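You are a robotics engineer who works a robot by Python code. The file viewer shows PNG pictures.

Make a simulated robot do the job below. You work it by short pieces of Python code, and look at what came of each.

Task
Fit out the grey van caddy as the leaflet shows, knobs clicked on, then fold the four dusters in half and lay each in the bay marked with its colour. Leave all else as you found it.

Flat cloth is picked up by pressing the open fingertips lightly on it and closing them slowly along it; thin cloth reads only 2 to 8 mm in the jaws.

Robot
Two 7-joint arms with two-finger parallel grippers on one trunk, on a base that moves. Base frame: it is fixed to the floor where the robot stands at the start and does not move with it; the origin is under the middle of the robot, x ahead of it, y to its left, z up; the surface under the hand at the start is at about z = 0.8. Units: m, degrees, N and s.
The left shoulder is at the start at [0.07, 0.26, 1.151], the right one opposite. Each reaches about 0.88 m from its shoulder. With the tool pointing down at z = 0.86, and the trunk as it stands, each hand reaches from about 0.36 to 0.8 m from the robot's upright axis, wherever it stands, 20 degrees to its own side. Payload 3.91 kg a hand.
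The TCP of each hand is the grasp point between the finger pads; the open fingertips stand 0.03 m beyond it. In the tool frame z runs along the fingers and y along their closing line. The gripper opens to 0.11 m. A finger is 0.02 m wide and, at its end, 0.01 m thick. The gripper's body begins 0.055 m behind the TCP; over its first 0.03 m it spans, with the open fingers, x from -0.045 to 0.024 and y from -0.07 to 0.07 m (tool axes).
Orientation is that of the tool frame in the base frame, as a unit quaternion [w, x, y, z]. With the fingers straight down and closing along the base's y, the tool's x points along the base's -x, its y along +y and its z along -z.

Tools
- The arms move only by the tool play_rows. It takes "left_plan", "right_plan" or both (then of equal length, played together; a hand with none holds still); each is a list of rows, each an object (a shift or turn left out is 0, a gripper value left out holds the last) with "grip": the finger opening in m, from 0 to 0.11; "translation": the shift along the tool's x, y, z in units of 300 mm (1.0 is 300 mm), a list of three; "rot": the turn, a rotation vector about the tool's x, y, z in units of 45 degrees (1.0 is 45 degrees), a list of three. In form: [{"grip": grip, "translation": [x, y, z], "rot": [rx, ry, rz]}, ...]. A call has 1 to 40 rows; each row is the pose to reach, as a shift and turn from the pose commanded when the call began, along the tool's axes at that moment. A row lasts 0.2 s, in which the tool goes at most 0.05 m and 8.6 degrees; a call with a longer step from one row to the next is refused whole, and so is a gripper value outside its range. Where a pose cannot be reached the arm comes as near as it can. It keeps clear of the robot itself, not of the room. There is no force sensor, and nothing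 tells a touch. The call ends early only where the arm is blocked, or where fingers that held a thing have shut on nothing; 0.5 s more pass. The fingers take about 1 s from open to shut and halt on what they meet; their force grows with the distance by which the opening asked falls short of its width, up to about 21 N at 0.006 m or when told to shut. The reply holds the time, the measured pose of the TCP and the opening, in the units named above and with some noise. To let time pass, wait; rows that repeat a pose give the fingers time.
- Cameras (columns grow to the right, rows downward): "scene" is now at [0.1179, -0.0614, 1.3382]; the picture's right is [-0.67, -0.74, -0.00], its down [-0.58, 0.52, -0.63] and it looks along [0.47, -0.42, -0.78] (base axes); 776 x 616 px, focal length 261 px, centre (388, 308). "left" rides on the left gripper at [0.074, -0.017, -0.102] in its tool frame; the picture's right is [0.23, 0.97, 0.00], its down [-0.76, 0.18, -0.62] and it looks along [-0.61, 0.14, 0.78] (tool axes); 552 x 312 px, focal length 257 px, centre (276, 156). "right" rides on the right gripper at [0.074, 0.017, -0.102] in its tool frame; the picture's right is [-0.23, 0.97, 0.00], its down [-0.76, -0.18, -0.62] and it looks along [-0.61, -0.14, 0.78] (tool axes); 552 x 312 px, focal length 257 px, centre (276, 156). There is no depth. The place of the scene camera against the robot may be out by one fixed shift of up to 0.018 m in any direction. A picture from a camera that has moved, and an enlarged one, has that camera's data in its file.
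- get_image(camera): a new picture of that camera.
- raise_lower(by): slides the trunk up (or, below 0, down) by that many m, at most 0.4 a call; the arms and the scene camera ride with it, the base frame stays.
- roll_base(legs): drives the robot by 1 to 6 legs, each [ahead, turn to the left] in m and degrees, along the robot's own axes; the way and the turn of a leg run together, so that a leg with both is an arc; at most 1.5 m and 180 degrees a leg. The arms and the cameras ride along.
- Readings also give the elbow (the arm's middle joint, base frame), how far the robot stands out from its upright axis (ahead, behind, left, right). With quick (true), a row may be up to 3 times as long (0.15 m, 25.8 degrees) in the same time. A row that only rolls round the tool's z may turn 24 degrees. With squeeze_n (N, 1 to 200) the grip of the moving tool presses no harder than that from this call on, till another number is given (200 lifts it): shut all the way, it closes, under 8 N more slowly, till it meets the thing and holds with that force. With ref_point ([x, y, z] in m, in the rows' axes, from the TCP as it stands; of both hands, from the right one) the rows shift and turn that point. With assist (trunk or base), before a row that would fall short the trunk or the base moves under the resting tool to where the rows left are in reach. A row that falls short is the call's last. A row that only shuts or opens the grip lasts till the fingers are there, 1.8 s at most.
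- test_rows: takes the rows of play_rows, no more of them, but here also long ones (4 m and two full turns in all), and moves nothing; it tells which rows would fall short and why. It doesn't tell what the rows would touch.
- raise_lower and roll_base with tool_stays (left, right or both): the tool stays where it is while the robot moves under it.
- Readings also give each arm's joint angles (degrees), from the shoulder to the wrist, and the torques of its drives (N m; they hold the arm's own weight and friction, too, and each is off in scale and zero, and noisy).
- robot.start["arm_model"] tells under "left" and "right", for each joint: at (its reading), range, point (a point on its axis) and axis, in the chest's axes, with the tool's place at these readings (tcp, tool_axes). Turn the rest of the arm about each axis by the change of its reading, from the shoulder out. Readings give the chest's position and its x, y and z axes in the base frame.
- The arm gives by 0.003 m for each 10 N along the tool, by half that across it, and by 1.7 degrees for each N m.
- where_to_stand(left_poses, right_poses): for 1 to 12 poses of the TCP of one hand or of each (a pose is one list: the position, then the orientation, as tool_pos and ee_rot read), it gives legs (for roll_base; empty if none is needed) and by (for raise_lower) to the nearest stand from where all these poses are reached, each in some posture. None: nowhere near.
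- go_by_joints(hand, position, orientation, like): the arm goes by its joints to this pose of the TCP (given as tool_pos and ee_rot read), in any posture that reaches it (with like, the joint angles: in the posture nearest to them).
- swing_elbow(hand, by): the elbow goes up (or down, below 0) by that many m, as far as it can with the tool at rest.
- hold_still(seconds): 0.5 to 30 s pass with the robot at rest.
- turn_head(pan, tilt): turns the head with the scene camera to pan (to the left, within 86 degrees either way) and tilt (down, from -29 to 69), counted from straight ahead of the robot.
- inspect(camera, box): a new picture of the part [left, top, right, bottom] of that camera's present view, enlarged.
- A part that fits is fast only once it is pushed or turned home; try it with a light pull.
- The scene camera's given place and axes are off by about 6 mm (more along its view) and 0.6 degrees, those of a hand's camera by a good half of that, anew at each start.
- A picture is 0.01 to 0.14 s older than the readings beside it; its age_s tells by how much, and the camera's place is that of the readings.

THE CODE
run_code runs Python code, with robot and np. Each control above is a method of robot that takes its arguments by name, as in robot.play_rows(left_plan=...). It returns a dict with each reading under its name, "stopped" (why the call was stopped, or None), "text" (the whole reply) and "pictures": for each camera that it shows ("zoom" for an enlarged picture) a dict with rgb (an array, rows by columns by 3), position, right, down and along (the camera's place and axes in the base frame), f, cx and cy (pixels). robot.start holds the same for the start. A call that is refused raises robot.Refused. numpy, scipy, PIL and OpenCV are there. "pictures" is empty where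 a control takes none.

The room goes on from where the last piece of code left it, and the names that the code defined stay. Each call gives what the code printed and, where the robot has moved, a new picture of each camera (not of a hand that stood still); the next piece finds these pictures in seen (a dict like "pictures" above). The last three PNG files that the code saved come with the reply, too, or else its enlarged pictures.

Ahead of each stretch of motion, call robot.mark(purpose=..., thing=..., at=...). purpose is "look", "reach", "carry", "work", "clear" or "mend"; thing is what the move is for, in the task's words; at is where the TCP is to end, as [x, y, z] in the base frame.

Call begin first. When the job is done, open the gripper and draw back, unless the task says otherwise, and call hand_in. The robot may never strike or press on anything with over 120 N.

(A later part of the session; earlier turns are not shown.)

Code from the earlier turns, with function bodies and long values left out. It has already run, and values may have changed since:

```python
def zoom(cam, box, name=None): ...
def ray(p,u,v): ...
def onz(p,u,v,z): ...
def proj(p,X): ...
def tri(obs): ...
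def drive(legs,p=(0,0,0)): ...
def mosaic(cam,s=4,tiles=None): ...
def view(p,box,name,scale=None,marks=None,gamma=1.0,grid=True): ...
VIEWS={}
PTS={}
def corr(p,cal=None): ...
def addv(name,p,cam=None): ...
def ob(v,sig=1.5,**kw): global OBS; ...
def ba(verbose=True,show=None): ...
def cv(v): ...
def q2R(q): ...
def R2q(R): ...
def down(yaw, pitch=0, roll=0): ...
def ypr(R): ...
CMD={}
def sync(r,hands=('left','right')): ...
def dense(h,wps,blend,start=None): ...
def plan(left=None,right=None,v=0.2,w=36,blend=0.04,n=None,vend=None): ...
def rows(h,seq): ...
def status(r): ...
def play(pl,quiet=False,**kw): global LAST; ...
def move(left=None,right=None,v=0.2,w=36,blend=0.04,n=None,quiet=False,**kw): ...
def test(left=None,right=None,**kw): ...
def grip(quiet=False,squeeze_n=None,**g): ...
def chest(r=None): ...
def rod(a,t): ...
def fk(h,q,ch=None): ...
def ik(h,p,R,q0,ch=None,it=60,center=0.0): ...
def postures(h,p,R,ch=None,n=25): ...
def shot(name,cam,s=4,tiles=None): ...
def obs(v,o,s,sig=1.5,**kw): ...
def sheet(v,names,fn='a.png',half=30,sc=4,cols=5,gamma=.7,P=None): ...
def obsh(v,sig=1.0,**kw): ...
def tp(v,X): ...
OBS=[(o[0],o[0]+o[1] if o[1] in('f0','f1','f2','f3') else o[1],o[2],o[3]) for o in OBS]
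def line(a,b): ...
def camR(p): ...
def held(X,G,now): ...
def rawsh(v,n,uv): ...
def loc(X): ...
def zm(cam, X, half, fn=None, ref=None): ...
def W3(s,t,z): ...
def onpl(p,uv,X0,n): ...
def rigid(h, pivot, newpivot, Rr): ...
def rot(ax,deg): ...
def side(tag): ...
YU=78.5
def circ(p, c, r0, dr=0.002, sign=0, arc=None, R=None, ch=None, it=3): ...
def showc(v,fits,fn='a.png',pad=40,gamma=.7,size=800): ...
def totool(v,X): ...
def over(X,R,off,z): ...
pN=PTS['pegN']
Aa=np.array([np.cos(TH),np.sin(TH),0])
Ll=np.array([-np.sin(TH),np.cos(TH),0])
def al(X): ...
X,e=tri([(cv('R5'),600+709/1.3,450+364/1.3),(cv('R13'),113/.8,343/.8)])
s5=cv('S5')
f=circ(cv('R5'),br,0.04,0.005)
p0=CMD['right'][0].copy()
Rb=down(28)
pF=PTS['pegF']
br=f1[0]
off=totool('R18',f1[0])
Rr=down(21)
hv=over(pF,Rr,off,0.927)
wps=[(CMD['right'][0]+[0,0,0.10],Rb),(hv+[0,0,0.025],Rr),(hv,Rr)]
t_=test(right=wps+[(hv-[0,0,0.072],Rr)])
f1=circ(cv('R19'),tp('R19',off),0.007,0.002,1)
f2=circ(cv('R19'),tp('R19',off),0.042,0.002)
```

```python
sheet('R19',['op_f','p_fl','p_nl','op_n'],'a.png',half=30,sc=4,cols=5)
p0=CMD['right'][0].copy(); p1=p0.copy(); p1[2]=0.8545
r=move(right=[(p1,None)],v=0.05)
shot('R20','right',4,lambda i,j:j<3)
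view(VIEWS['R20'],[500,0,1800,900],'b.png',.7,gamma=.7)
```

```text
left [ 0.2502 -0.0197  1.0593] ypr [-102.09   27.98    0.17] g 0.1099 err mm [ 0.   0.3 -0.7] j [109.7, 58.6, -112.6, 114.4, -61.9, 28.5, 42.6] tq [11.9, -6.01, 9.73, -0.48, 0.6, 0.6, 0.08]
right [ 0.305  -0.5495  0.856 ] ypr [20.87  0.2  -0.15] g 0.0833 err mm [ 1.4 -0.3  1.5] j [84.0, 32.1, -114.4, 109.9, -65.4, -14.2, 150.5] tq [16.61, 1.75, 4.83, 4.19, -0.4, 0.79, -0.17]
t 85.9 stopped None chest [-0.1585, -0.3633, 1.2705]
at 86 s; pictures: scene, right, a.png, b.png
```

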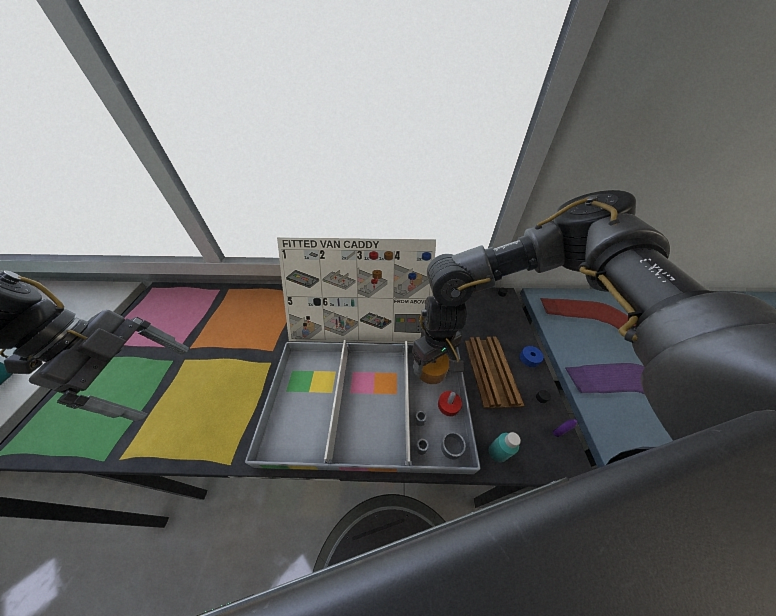

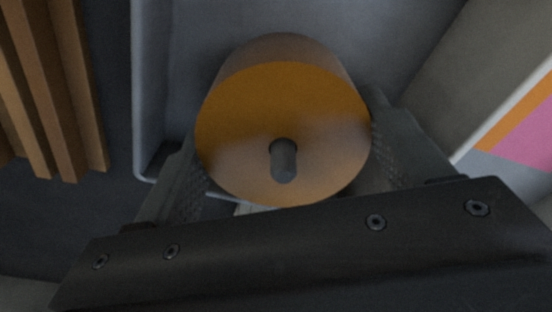

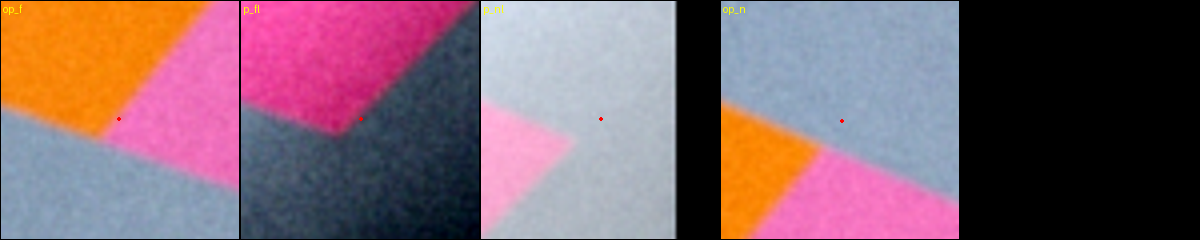

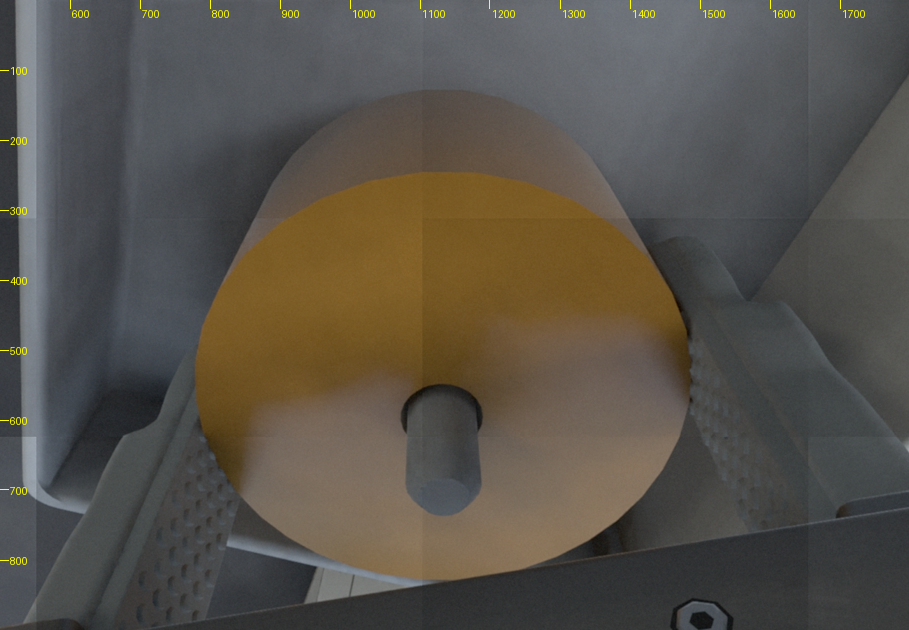

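```python
obsh('R19',op_f=(101,139),p_fl=(339,136),p_nl=(577,141),op_n=(823,147))
p0=CMD['right'][0].copy(); bl=PTS['blue']; Rr=down(YU)
robot.mark(purpose="clear", thing="brown roll", at=(p0+[0,0,.085]).tolist())
r=grip(right=0.094,quiet=True)
wps=[(p0+[0,0,0.085],None,0.094),(np.array([bl[0],bl[1],0.945]),Rr,0.074),(np.array([bl[0],bl[1],0.905]),Rr,0.074)]
t_=test(right=wps+[(np.array([bl[0],bl[1],0.837]),Rr)]); assert 'every row' in t_['text']
robot.mark(purpose="reach", thing="blue roll", at=[bl[0],bl[1],0.837])
r=move(right=wps,v=0.2,w=40,blend=0.04)
shot('R21','right'); shot('S21','scene',4,lambda i,j:0<i<3 and 0<j<4); shot('L21','left',6,lambda i,j:1<i<5 and 1<j<4)
f1=circ(cv('R21'),bl,0.007,0.003,1); f2=circ(cv('R21'),f1[0],0.027,0.003); showc('R21',[f1,f2])
sheet('S21',['pegF','pegN','slvN','slvF','o_nr','p_nl','g_nl','g_fl','knob2','mk2'],'b.png',half=20,sc=5,cols=5)
VIEWS['L21']['dv']=VIEWS['L8']['dv']; sheet('L21',['pegF','pegN','sRf_l','sRn_l'],'c.png',half=20,sc=5,cols=5)
```

```text
16 rows: every row is in reach
left [ 0.2497 -0.0201  1.06  ] ypr [-102.09   27.98    0.17] g 0.1099 err mm [-0.5 -0.1  0. ] j [109.7, 58.6, -112.6, 114.4, -61.9, 28.5, 42.6] tq [11.33, -6.17, 9.43, -0.67, 0.75, 0.51, 0.04]
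right [ 0.292  -0.8407  0.9048] ypr [78.55  0.02 -0.16] g 0.0745 err mm [-0.8 -1.3 -0.2] j [97.6, 71.9, -122.6, 104.8, -64.7, -4.2, 48.3] tq [13.13, -0.62, 7.03, 2.05, -0.08, -0.06, -0.09]
t 89.8 stopped None chest [-0.1592, -0.3637, 1.2707]
[ 0.293  -0.839   0.8219] r 7.03 med 0.007
[ 0.293  -0.839   0.8219] r 27.0 med 0.021
at 90 s; pictures: scene, right, a.png, b.png, c.png
```

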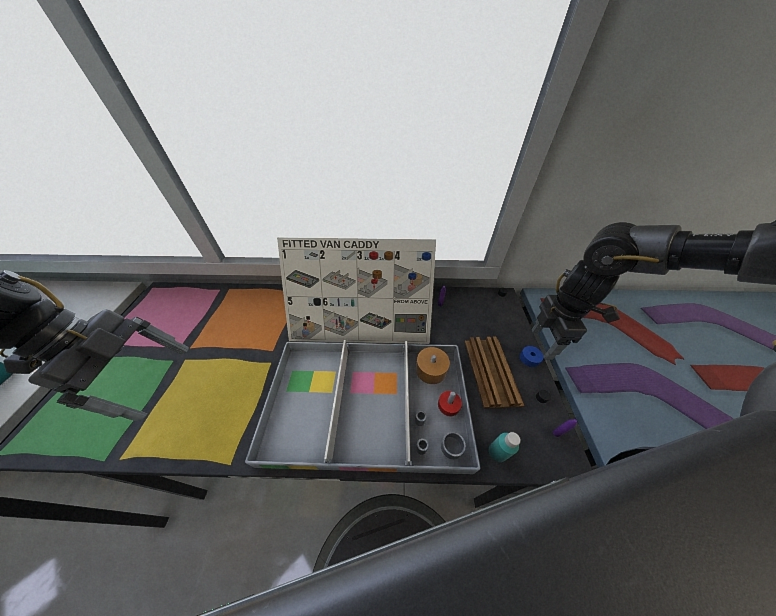

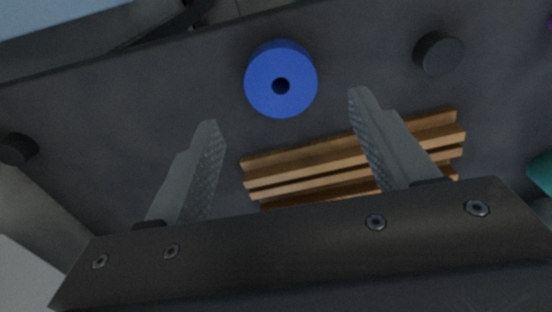

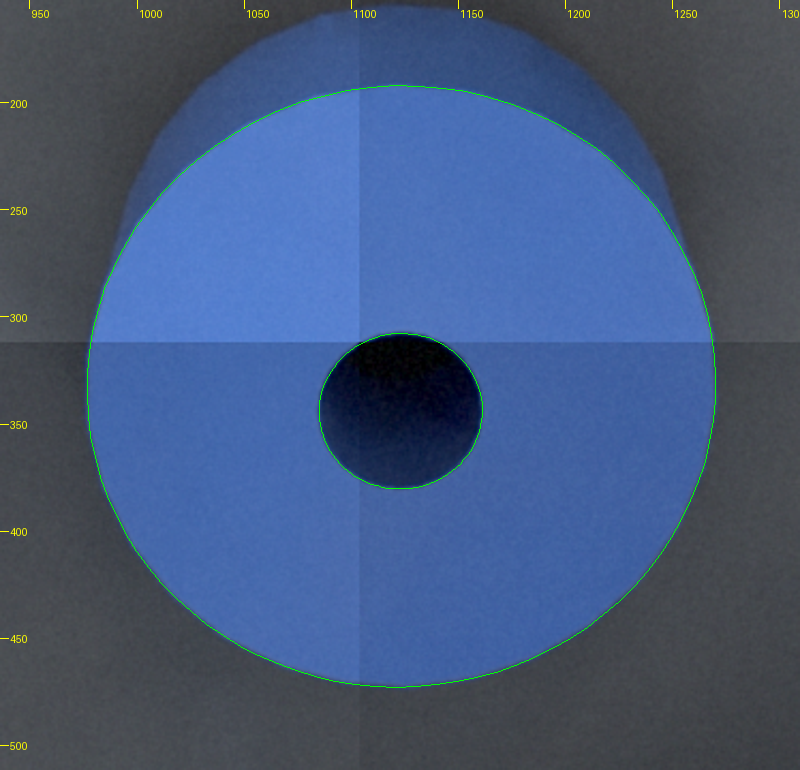

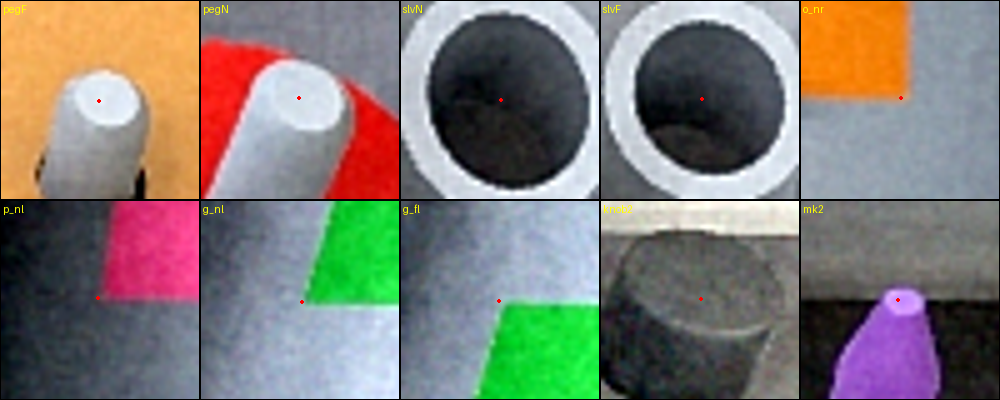

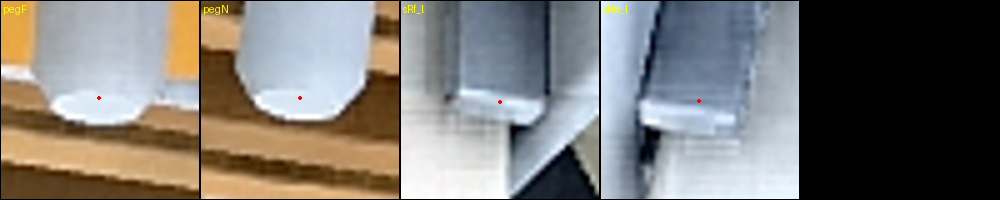

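```python
ob('R21',0.7,blue=proj(cv('R21'),f1[0]))
obsh('S21',pegF=(106,98),pegN=(305,95),slvN=(510,101),slvF=(710,97),o_nr=(909,98),p_nl=(102,299),g_nl=(305,303),g_fl=(503,303),knob2=(701,283),mk2=(903,300))
obsh('L21',pegF=(99,106),pegN=(300,104),sRf_l=(501,107),sRn_l=(690,115))
bl=f1[0]
r=move(right=[(np.array([bl[0],bl[1],0.837]),Rr,0.074)],v=0.12,quiet=True)
r=grip(right=0.0,squeeze_n=15)
shot('R22','right',4,lambda i,j:0<i<3 and j<3)
f1=circ(cv('R22'),bl,0.007,0.003,1); off=totool('R22',f1[0]); print(off,f1[1])
hv=over(pN+[0.0004,0.0005,0],Rr,off,0.915)
wps=[(CMD['right'][0]+[0,0,0.10],Rr),(hv+[0,0,0.028],Rr),(hv,Rr)]
t_=test(right=wps+[(hv-[0,0,0.05],Rr)]); assert 'every row' in t_['text']
robot.mark(purpose="carry", thing="blue roll", at=[hv[0],hv[1],0.866])
r=move(right=wps,v=0.2,blend=0.04)
shot('R23','right',4,lambda i,j:j<3)
f1=circ(cv('R23'),tp('R23',off),0.007,0.002,1); print(totool('R23',f1[0]),f1[0]-pN)
sheet('R23',['pegF','slvN'],'a.png',half=60,sc=2,cols=2)
sheet('R21',['knob1','knob2'],'b.png',half=110,sc=2,cols=2,gamma=.5)
```

```text
left [ 0.25   -0.0201  1.0598] ypr [-102.09   27.98    0.17] g 0.1099 err mm [-0.2 -0.1 -0.2] j [109.6, 58.6, -112.6, 114.4, -61.9, 28.5, 42.5] tq [11.56, -5.76, 9.66, -0.73, 0.69, 0.55, 0.03]
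right [ 0.2933 -0.8399  0.8368] ypr [78.55  0.02 -0.16] g 0.0532 err mm [ 0.3 -0.9 -0.2] j [84.7, 68.2, -120.7, 98.0, -54.6, -6.8, 45.1] tq [13.32, 2.64, 6.08, 2.24, -0.11, 0.0, -0.14]
t 92.5 stopped None chest [-0.1588, -0.3637, 1.2713]
[-0.0013  0.0003  0.0149] 0.007071810239462494
14 rows: every row is in reach
left [ 0.2499 -0.0203  1.0599] ypr [-102.09   27.98    0.17] g 0.1099 err mm [-0.3 -0.3 -0.1] j [109.7, 58.6, -112.6, 114.4, -61.9, 28.5, 42.6] tq [11.86, -5.35, 9.47, -0.78, 0.7, 0.53, 0.02]
right [ 0.2016 -0.5663  0.9139] ypr [78.55  0.02 -0.16] g 0.0532 err mm [-0.7 -1.  -1.1] j [91.4, 33.5, -118.6, 137.7, -69.6, -19.4, 117.4] tq [17.7, 0.96, 5.51, 3.81, -0.02, -0.05, -0.21]
t 95.5 stopped None chest [-0.1589, -0.3638, 1.2705]
[-0.0013  0.0002  0.0149] [-0.0002 -0.0006  0.0258]
at 96 s; pictures: scene, right, a.png, b.png
```

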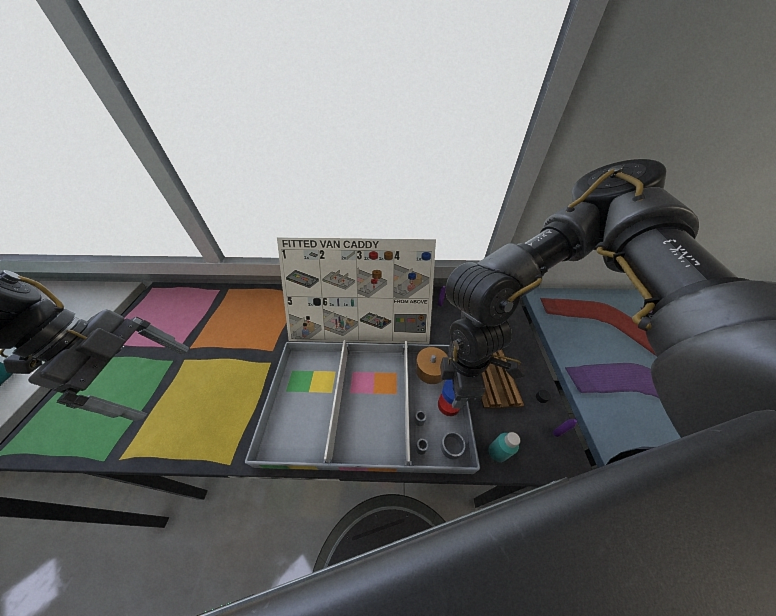

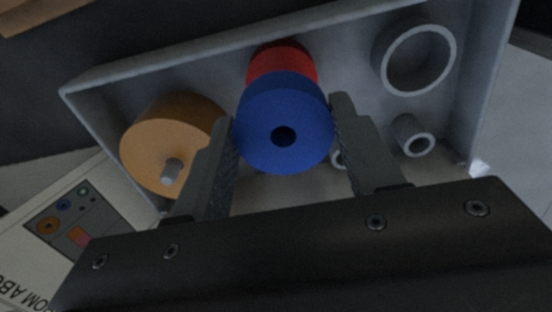

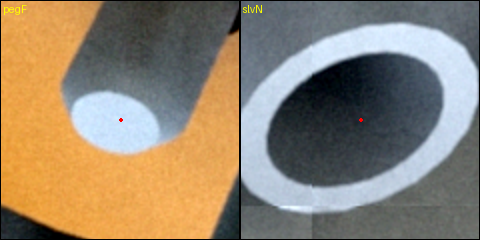

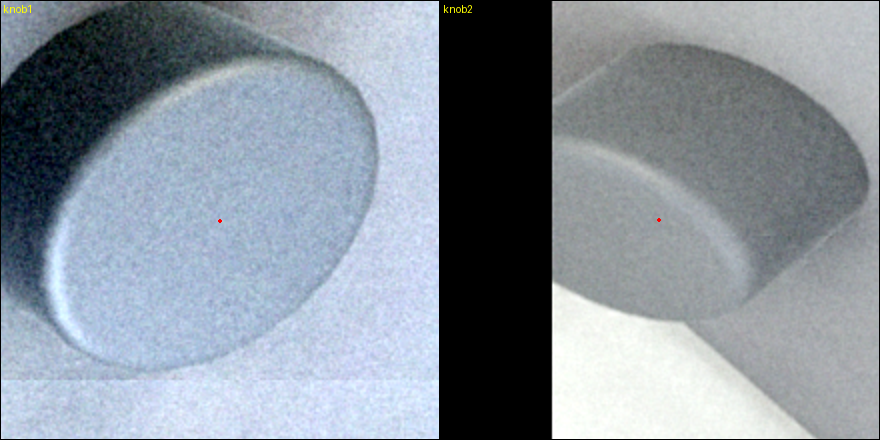

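```python
obsh('R23',pegF=(115,122),slvN=(355,119))
p1=CMD['right'][0].copy(); p1[2]=0.8655
r=move(right=[(p1,None)],v=0.05)
shot('R24','right',4,lambda i,j:0<i<3 and j<3)
view(VIEWS['R24'],[700,200,1600,900],'a.png',.8,gamma=.7)
assert abs(r['right_tool_pos'][2]-0.866)<0.002
robot.mark(purpose="clear", thing="blue roll", at=(p1+[0,0,.075]).tolist())
r=grip(right=0.064,quiet=True)
k1=PTS['knob1']
wps=[(p1+[0,0,0.075],None,0.064),(np.array([k1[0],k1[1],0.94]),Rr,0.05),(np.array([k1[0],k1[1],0.895]),Rr,0.05)]
t_=test(right=wps+[(np.array([k1[0],k1[1],0.836]),Rr)]); assert 'every row' in t_['text']
robot.mark(purpose="reach", thing="first knob", at=[k1[0],k1[1],0.836])
r=move(right=wps,v=0.2,blend=0.035)
shot('R25','right')
sheet('R25',['knob1'],'b.png',half=140,sc=3,cols=1,gamma=.5)
```

```text
left [ 0.249  -0.0197  1.06  ] ypr [-102.2    28.03    0.29] g 0.1099 err mm [-1.2  0.3  0. ] j [109.6, 58.6, -112.6, 114.4, -61.9, 28.5, 42.6] tq [11.35, -6.05, 9.52, -0.76, 0.83, 0.44, 0.03]
right [ 0.202  -0.5659  0.8686] ypr [78.55  0.02 -0.16] g 0.0532 err mm [-0.3 -0.6  3.1] j [84.3, 33.6, -119.6, 131.5, -67.5, -24.9, 111.1] tq [14.49, 0.97, 4.39, 3.41, 0.35, 0.07, -0.18]
t 97.4 stopped None chest [-0.16, -0.3632, 1.2707]
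Traceback (most recent call last):
  File "code57", line 7, in <module>
    assert abs(r['right_tool_pos'][2]-0.866)<0.002
           ^^^^^^^^^^^^^^^^^^^^^^^^^^^^^^^^^^^^^^^
AssertionError
at 97 s; pictures: scene, right, a.png
```

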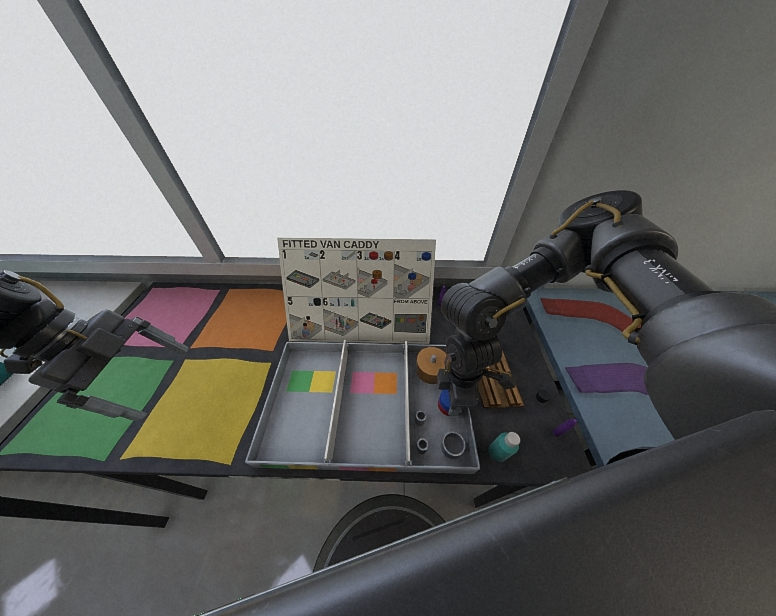

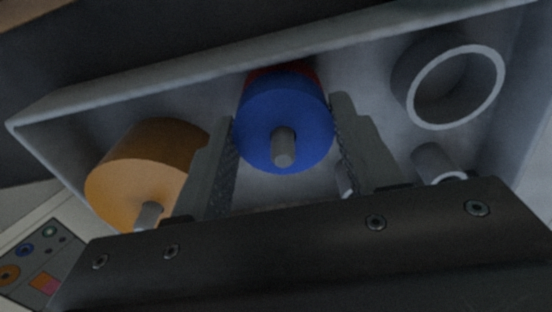

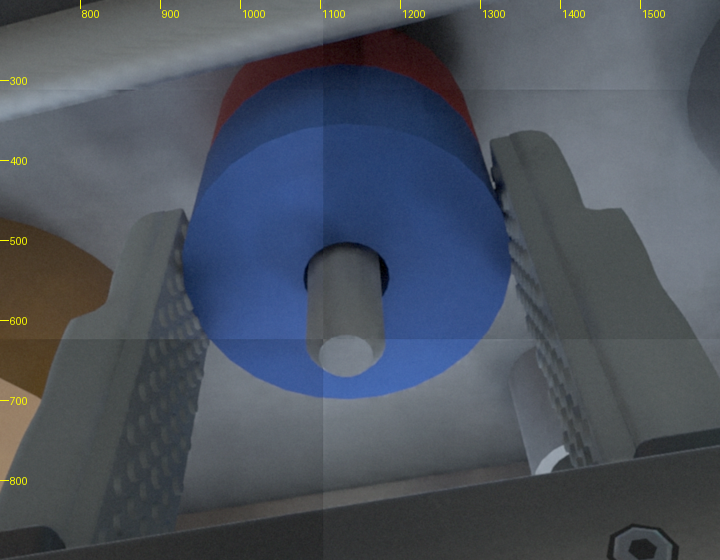

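```python
robot.mark(purpose="clear", thing="blue roll", at=(p1+[0,0,.075]).tolist())
r=grip(right=0.064,quiet=True)
k1=PTS['knob1']
wps=[(p1+[0,0,0.075],None,0.064),(np.array([k1[0],k1[1],0.94]),Rr,0.05),(np.array([k1[0],k1[1],0.895]),Rr,0.05)]
t_=test(right=wps+[(np.array([k1[0],k1[1],0.836]),Rr)]); assert 'every row' in t_['text']
robot.mark(purpose="reach", thing="first knob", at=[k1[0],k1[1],0.836])
r=move(right=wps,v=0.2,blend=0.035)
shot('R25','right')
sheet('R25',['knob1'],'b.png',half=140,sc=3,cols=1,gamma=.5)
```

```text
13 rows: every row is in reach
left [ 0.2502 -0.0201  1.0597] ypr [-102.09   27.98    0.17] g 0.1099 err mm [ 0.  -0.1 -0.3] j [109.7, 58.6, -112.6, 114.4, -62.0, 28.6, 42.6] tq [11.6, -6.32, 9.52, -0.76, 0.69, 0.55, 0.03]
right [ 0.1806 -0.808   0.8942] ypr [78.72 -0.23 -0.1 ] g 0.0493 err mm [ 0.2 -0.5 -0.8] j [92.5, 81.8, -121.4, 127.5, -66.3, -17.1, 58.9] tq [8.95, 0.31, 6.1, 3.5, -0.13, -0.03, -0.14]
t 100.9 stopped None chest [-0.1586, -0.3636, 1.2702]
at 101 s; pictures: scene, right, b.png
```

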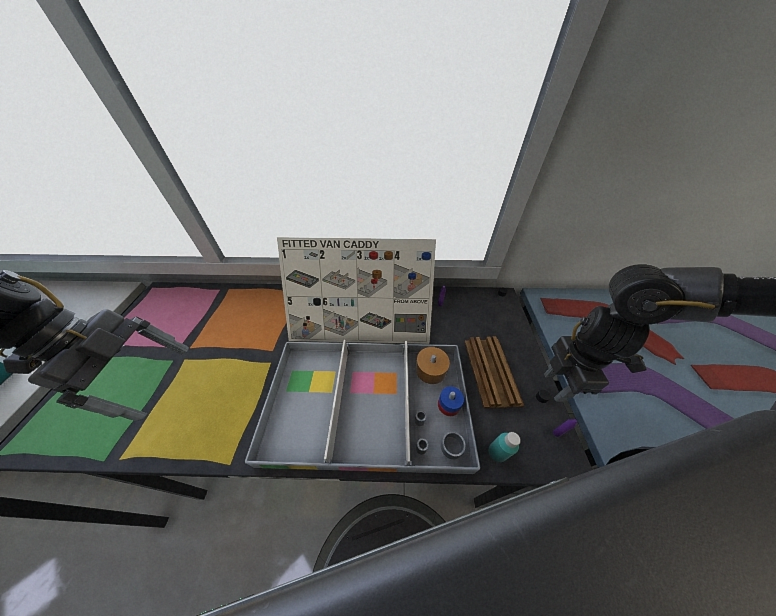

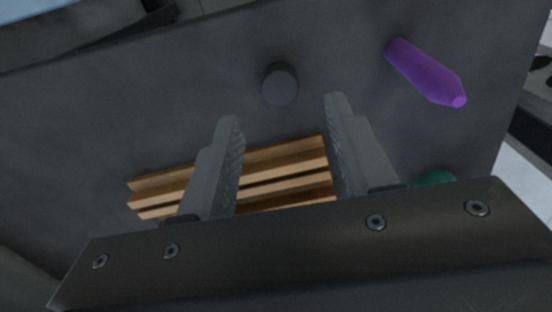

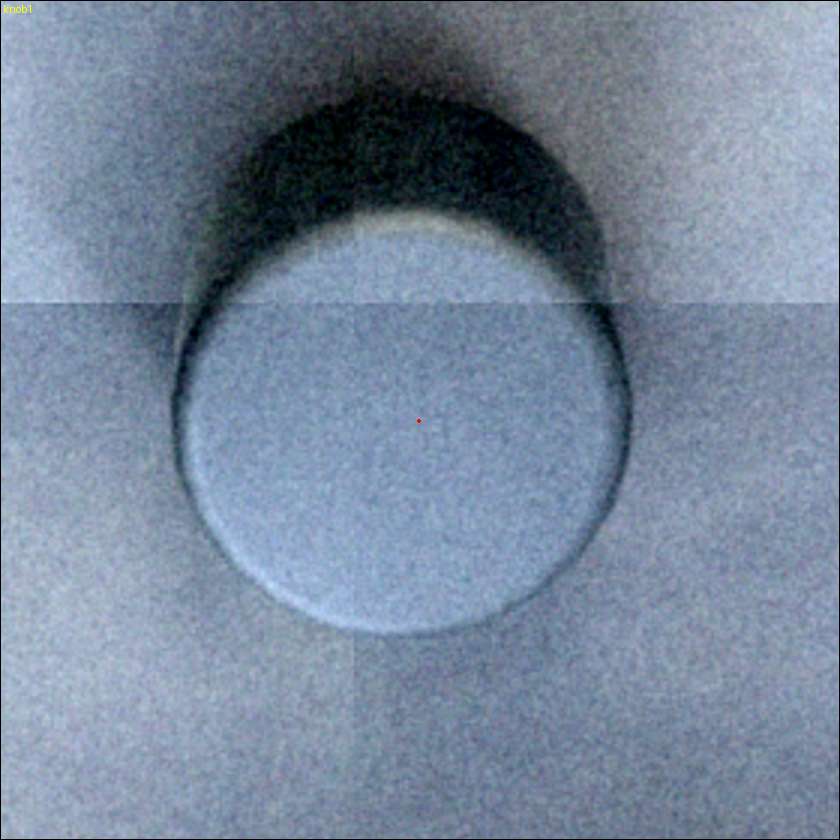

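```python
obsh('R25',1,knob1=(402,421)); obsh('R21',1.5,knob1=(212,213))
sheet('R25',['mk1'],'b.png',half=60,sc=3,cols=1)
OBS=[o for o in OBS if not(o[1]=='knob2' and o[0] in('S5',))]
ba(show=['knob1','knob2','pegN','pegF','mk1','mk2','blue'])
k1=PTS['knob1']; v=cv('R25')
f1=circ(v,k1-[0,0,0.001],0.0141,0.001,1,arc=(-10,170)); f2=circ(v,[k1[0],k1[1],0.7985],0.0141,0.003,1,arc=(205,310)); showc('R25',[f1,f2],gamma=.5)
```

```text
scene [ 1.7 13.6  5.6] [0.11 0.19 0.44] sd [1.  1.1 0.6] [0.1  0.08 0.06]
left [-0.1  0.7 -5.3] [ 0.17  0.04 -0.07] sd [0.5 0.4 0.6] [0.06 0.05 0.07]
right [-2.4 -1.8  2.5] [ 0.13 -0.48  0.35] sd [0.3 0.3 0.4] [0.07 0.06 0.05]
blue [ 0.293  -0.8393  0.8226] [0.3 0.3 0.6] L4:0.2 S4:0.5 R4:0.5 R5:1.3 S5:0.5 R6:0.3 R21:0.1
knob1 [ 0.1809 -0.8081  0.8169] [0.3 0.3 0.6] L4:1.8 S4:2.3 R4:1.6 S5:1.3 R25:0.2 R21:1.0
knob2 [ 0.5523 -0.8829  0.815 ] [1.8 0.7 2.2] R5:7.7 R17:1.4 S21:0.1
mk1 [ 0.0969 -0.7935  0.8833] [0.4 0.3 0.6] S4:1.1 R4:1.2 S5:1.8 R6:0.3
mk2 [ 0.5381 -0.6516  0.8829] [1.3 0.6 1.4] S4:0.5 R5:0.7 S5:0.2 S21:0.1
pegF [ 0.304  -0.5494  0.8732] [0.3 0.3 0.5] L5:0.2 S5:0.7 L6:0.8 R6:0.6 R15:0.3 S21:0.4 L21:0.0 R23:0.1
pegN [ 0.2022 -0.5645  0.8736] [0.3 0.3 0.5] L4:1.7 S5:0.8 L6:0.8 R6:0.6 R12:0.2 S21:0.3 L21:0.1
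big: [('R5', 'knob2', array([-0.5,  7.6])), ('R6', 'sRn_l', array([1.6, 2.5])), ('R6', 'sRn_r', array([1.8, 2. ]))]
[ 0.1814 -0.8071  0.8159] r 13.96 med 0.048
[ 0.1811 -0.8077  0.7985] r 13.79 med 0.055
at 101 s; pictures: b.png, a.png
```

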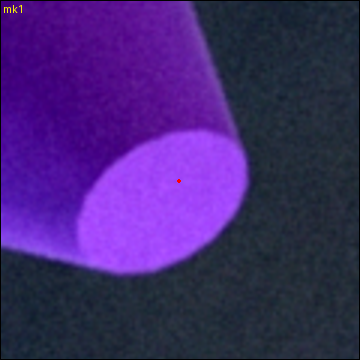

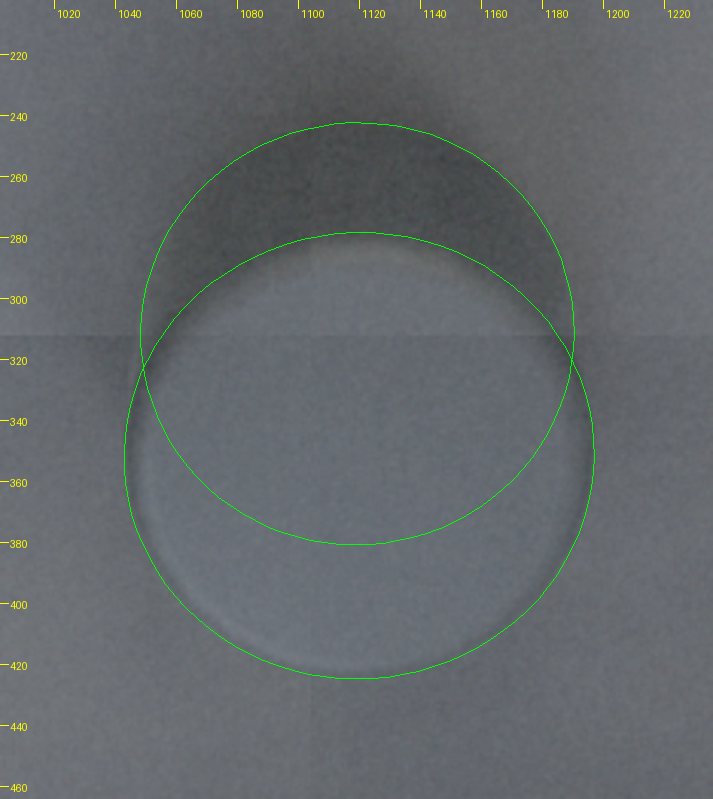

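```python
obsh('R25',1,mk1=(163,201))
k1=np.array([0.1812,-0.8076,0.8175])
r=move(right=[(np.array([k1[0],k1[1],0.8335]),Rr,0.045)],v=0.1,quiet=True)
r=grip(right=0.0,squeeze_n=200)
shot('R26','right',4,lambda i,j:0<i<3 and j<3)
f1=circ(cv('R26'),k1-[0,0,0.0016],0.014,0.0015,1,arc=(20,140)); f2=circ(cv('R26'),[k1[0],k1[1],0.7985],0.014,0.002,1,arc=(205,310)); showc('R26',[f1,f2],gamma=.5)
print(totool('R26',f1[0]),totool('R26',f2[0]))
```

```text
left [ 0.2499 -0.02    1.0598] ypr [-102.09   27.98    0.17] g 0.1099 err mm [-0.3  0.  -0.2] j [109.7, 58.6, -112.6, 114.4, -62.0, 28.6, 42.6] tq [11.68, -5.99, 9.5, -0.72, 0.74, 0.53, 0.04]
right [ 0.1818 -0.808   0.8327] ypr [78.55  0.16  0.02] g 0.0269 err mm [ 0.6 -0.4 -0.8] j [81.8, 77.3, -124.0, 119.6, -52.5, -20.9, 52.6] tq [8.72, 3.32, 5.48, 3.65, -0.08, 0.04, -0.17]
t 103.3 stopped None chest [-0.1589, -0.3636, 1.2702]
[ 0.1812 -0.8095  0.8159] r 15.91 med 0.129
[ 0.1817 -0.8064  0.7985] r 14.13 med 0.055
[0.0017 0.0003 0.0168] [-0.0014  0.0004  0.0342]
at 103 s; pictures: scene, right, a.png
```

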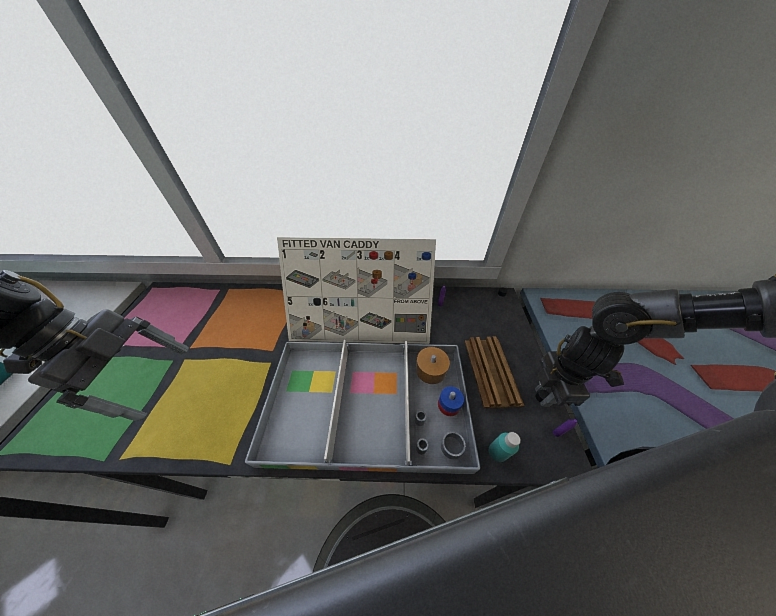

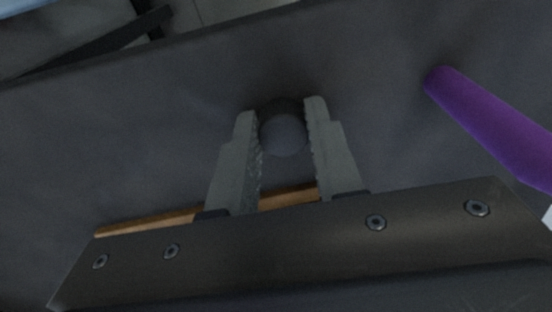

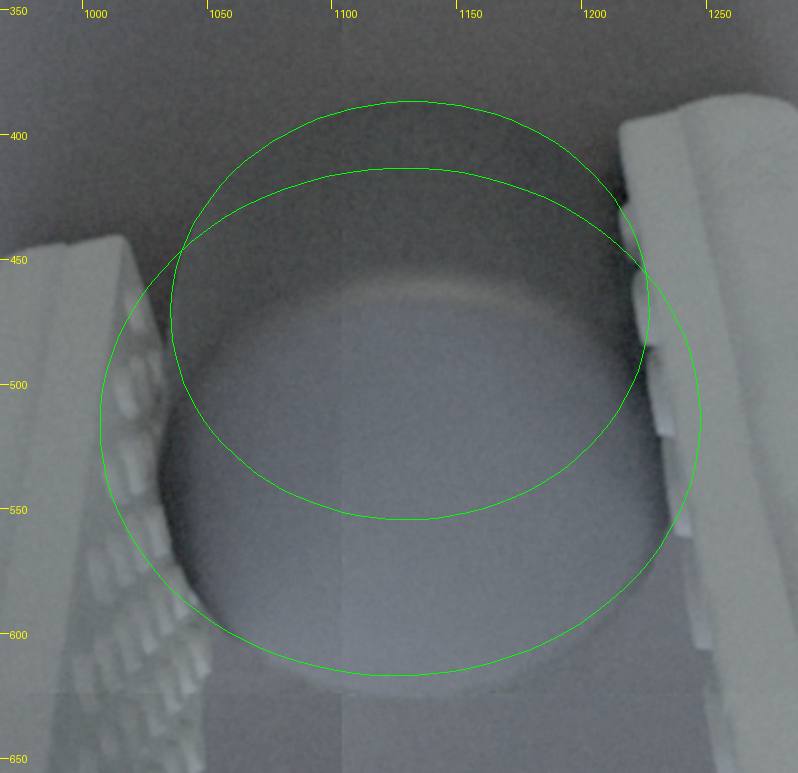

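```python
pN=PTS['pegN']; off=np.array([-0.0008,0.0002,0.0168])
hv=over(pN+[0.0002,0.0003,0],Rr,off,0.9125)
wps=[(CMD['right'][0]+[0,0,0.105],Rr),(hv+[0,0,0.028],Rr),(hv,Rr)]
t_=test(right=wps+[(hv-[0,0,0.03],Rr)]); assert 'every row' in t_['text']
robot.mark(purpose="carry", thing="first knob", at=[hv[0],hv[1],0.893])
r=move(right=wps,v=0.18,blend=0.04)
shot('R27','right',4,lambda i,j:j<3)
def ring3(c,r,R=None):
    th=np.linspace(0,2*np.pi,90); E=np.eye(3) if R is None else R.as_matrix()
    return np.asarray(c)+r*(np.cos(th)[:,None]*E[:,0]+np.sin(th)[:,None]*E[:,1])
v=cv('R27')
view(VIEWS['R27'],[960,250,1300,680],'a.png',2,gamma=.55,marks=[proj(v,ring3(tp('R27',[off[0],off[1],z]),0.014)) for z in (0.0168,0.0342)])
p=zm('left',pN+[0,0,0.008],20,'b.png'); p=zm('scene',pN+[0,0,0.008],20,'c.png')
```

```text
13 rows: every row is in reach
left [ 0.2499 -0.0195  1.0596] ypr [-102.09   27.98    0.17] g 0.1099 err mm [-0.3  0.5 -0.4] j [109.8, 58.6, -112.6, 114.4, -62.0, 28.6, 42.6] tq [11.29, -5.56, 9.52, -0.8, 0.69, 0.55, 0.02]
right [ 0.2023 -0.5649  0.9122] ypr [78.55 -0.16 -0.02] g 0.0269 err mm [-0.1  0.1 -0.3] j [89.9, 33.9, -116.5, 137.3, -71.4, -19.2, 117.3] tq [17.85, 0.85, 5.33, 3.61, -0.17, -0.04, -0.12]
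t 106.4 stopped None chest [-0.1589, -0.363, 1.27]
at 106 s; pictures: scene, right, a.png, b.png, c.png
```

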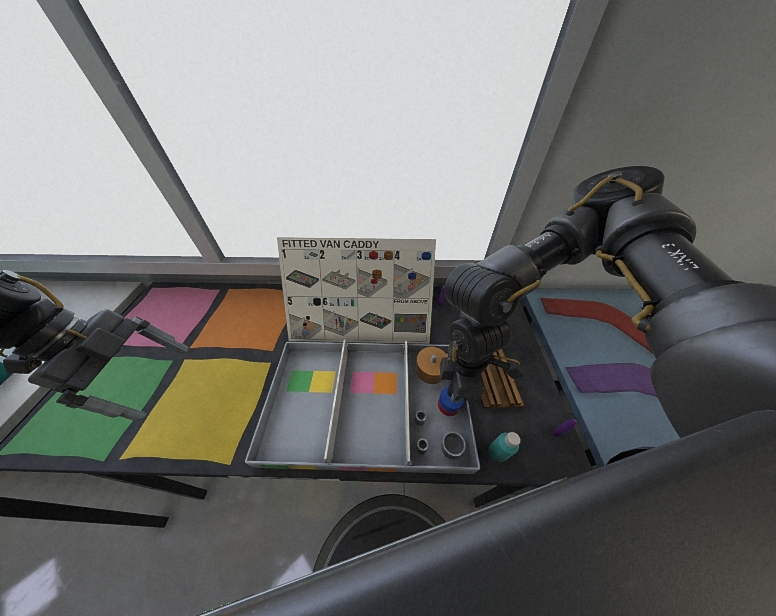

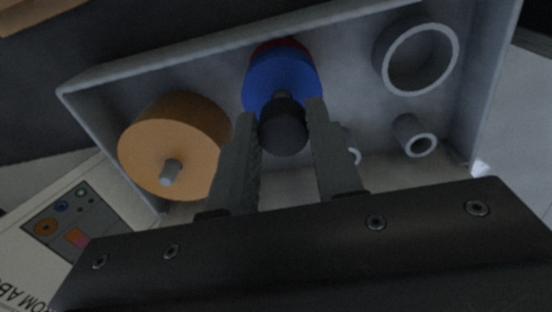

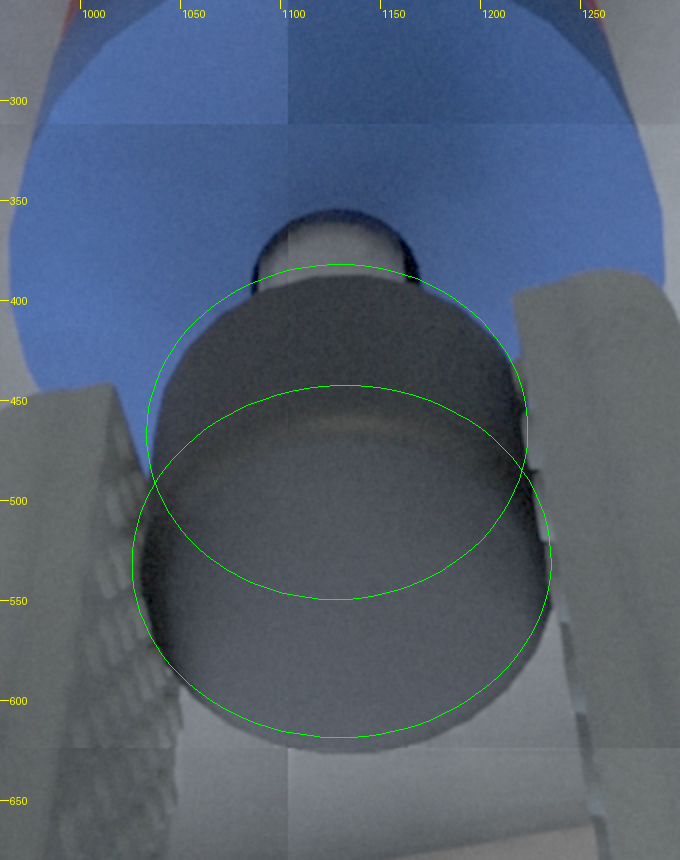

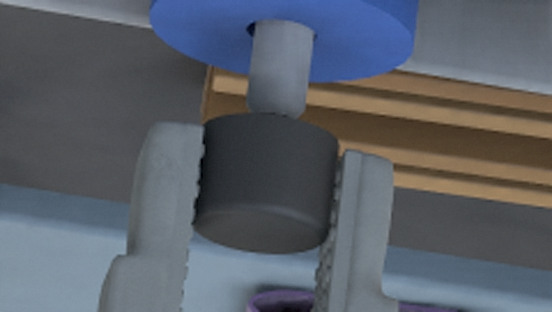

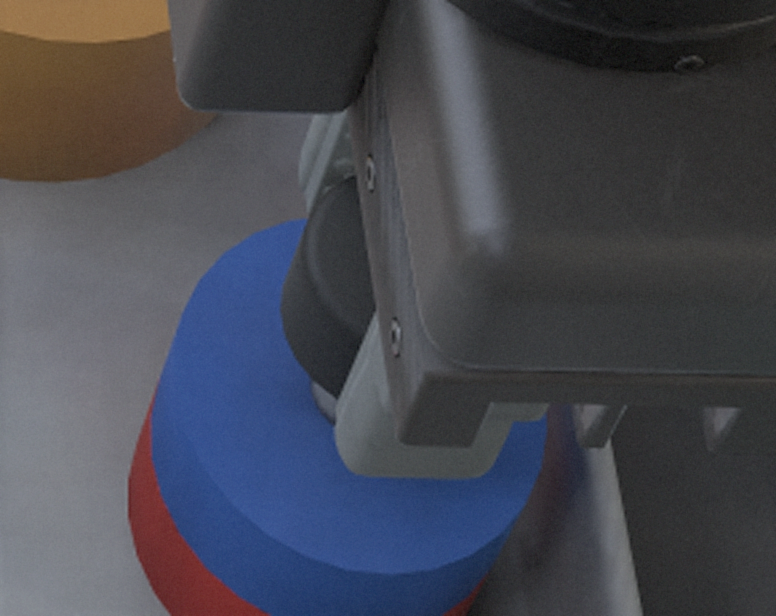

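```python
f=circ(cv('R24'),pN,0.0042,0.001,-1); print('peg R24',f[:3])
fb=circ(cv('R27'),tp('R27',[-0.0017,0.0005,0.0342]),0.014,0.001,1,arc=(205,310)); print('knob bottom',fb[:3],totool('R27',fb[0]))
ft=circ(cv('R27'),tp('R27',[-0.0017,0.0005,0.0165]),0.0137,0.001,1,arc=(15,145)); print('knob top',ft[:3],totool('R27',ft[0]))
fp=circ(cv('R27'),PTS['pegF'],0.0042,0.001,-1); print('pegF',fp[:3],PTS['pegF'],pN)
for z in (0.853,0.854): print('peg base',onz(cv('R27'),1126.5,361,z)+0.006*Ll)
showc('R27',[fb,ft],gamma=.55)
```

```text
peg R24 (array([ 0.2023, -0.5647,  0.8736]), np.float64(0.004009289647800675), np.float64(0.01816974824932335))
knob bottom (array([ 0.2021, -0.5633,  0.878 ]), np.float64(0.013942683738662903), np.float64(0.03160272134433681)) [-0.0016  0.0005  0.0342]
knob top (array([ 0.2025, -0.5626,  0.8957]), np.float64(0.013773996541578062), np.float64(0.018382804602342165)) [-0.0024  0.0003  0.0165]
pegF (array([ 0.3045, -0.5487,  0.8732]), np.float64(0.004007575089835609), np.float64(0.017762024086907975)) [ 0.304  -0.5494  0.8732] [ 0.2022 -0.5645  0.8736]
peg base [ 0.2009 -0.5638  0.853 ]
peg base [ 0.2007 -0.5642  0.854 ]
[ 0.2021 -0.5633  0.878 ] r 13.94 med 0.032
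[ 0.2025 -0.5626  0.8957] r 13.77 med 0.018
at 106 s; pictures: a.png
```

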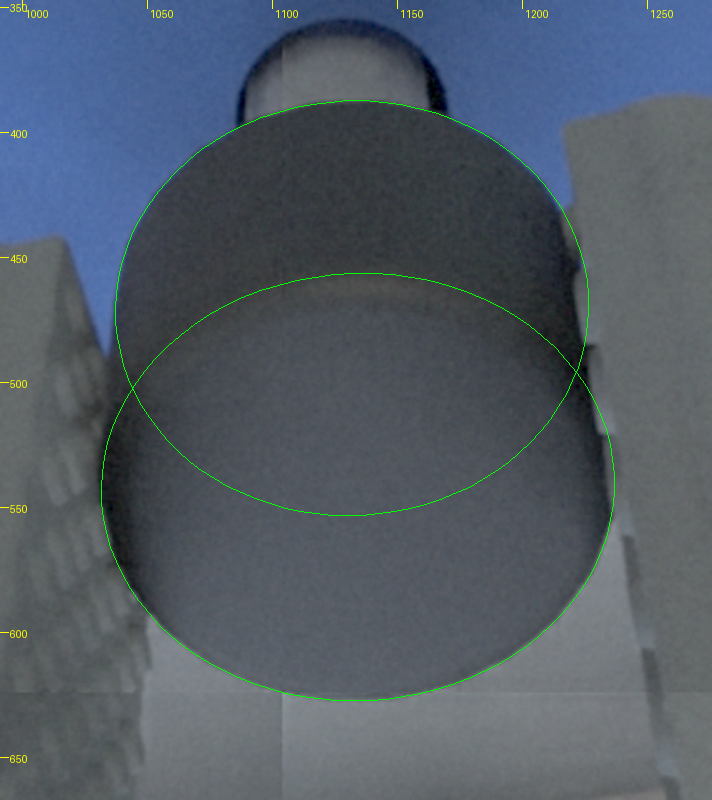

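```python
p0=CMD['right'][0]+[0.0002,-0.0007,0]; g=CMD['right'][2]
robot.mark(purpose="work", thing="first knob", at=[p0[0],p0[1],0.893])
def zseq(p0,R,zs,g): return [(np.array([p0[0],p0[1],z]),R,g) for z in zs]
def force(r,r0,h='right'):
    q=r[h+'_joint angles']; x,Rx,pts,axs=fk(h,q); J=np.r_[np.cross(axs,x-pts).T]
    dt=np.array(r[h+'_joint torques'])-np.array(r0[h+'_joint torques']); return np.round(np.linalg.lstsq(J.T,-dt,rcond=None)[0],1)
rfree=r
r=play({'right':zseq(p0,Rr,[0.9115,0.9095,0.907,0.904,0.901,0.898,0.896,0.895],g)}); print(force(r,rfree))
p=zm('left',pN+[0,0,0.0],20,'b.png'); shot('R28','right',4,lambda i,j:0<i<3 and j<3); view(VIEWS['R28'],[960,250,1300,680],'a.png',1.5,gamma=.55,marks=[fb[3],ft[3]])
```

```text
left [ 0.2499 -0.02    1.0598] ypr [-102.09   27.98    0.17] g 0.1099 err mm [-0.3  0.  -0.2] j [109.7, 58.6, -112.6, 114.4, -61.9, 28.5, 42.6] tq [11.68, -6.0, 9.71, -0.65, 0.69, 0.5, 0.03]
right [ 0.2025 -0.5661  0.8952] ypr [78.55 -0.07 -0.09] g 0.0269 err mm [-0.1 -0.4  0.2] j [87.9, 33.7, -118.2, 135.1, -69.7, -21.6, 114.9] tq [16.09, 0.82, 5.32, 3.98, -0.01, -0.01, -0.1]
t 108.3 stopped None chest [-0.159, -0.3635, 1.2705]
[ 1.6 -1.1  3.2]
at 108 s; pictures: scene, right, b.png, a.png
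```

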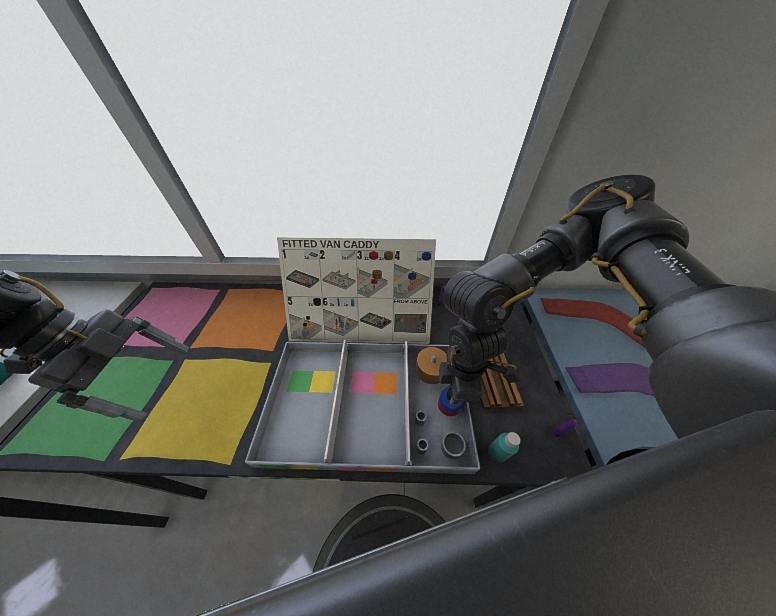

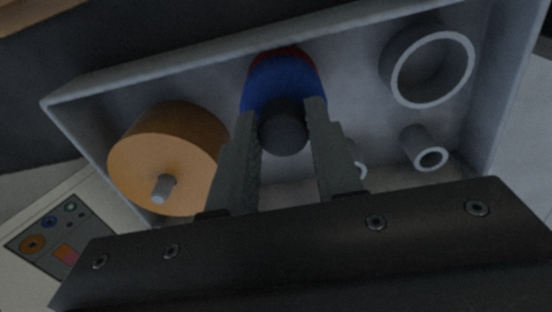

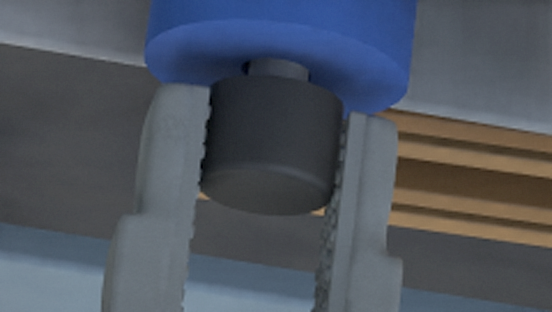

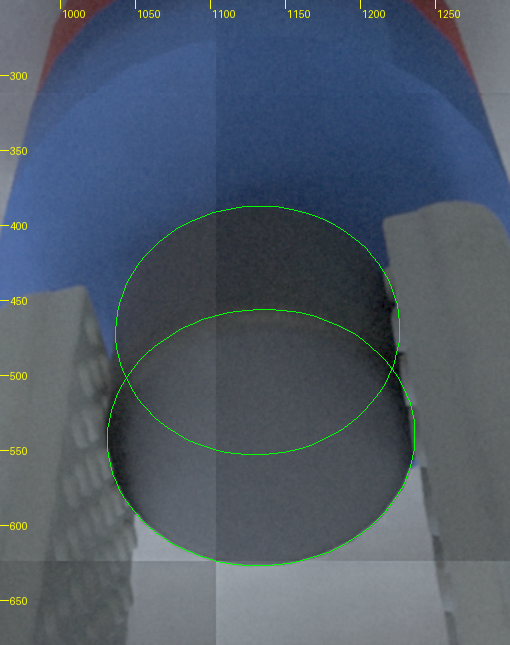

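```python
r=play({'right':zseq(p0,Rr,[0.8935,0.8915,0.8895,0.888,0.887],g)}); print(force(r,rfree))
p=zm('left',pN+[0,0,0.0],20,'b.png'); shot('R28','right',4,lambda i,j:0<i<3 and j<3); view(VIEWS['R28'],[960,250,1300,680],'a.png',1.5,gamma=.55,marks=[fb[3],ft[3]])
```

```text
left [ 0.2487 -0.0193  1.0598] ypr [-102.2    28.03    0.29] g 0.1099 err mm [-1.5  0.7 -0.2] j [109.6, 58.6, -112.6, 114.4, -61.9, 28.5, 42.5] tq [11.34, -5.84, 9.55, -0.63, 0.8, 0.43, 0.03]
right [ 0.2024 -0.5658  0.8939] ypr [78.55  0.1  -0.23] g 0.0269 err mm [-0.2 -0.1  6.9] j [87.6, 33.9, -118.1, 134.8, -69.6, -22.0, 114.4] tq [10.91, 0.2, 2.34, 2.23, 0.09, 0.04, -0.18]
t 109.4 stopped None chest [-0.1603, -0.3628, 1.2707]
[ 1.4 -2.4 22.9]
at 109 s; pictures: scene, b.png, a.png
```

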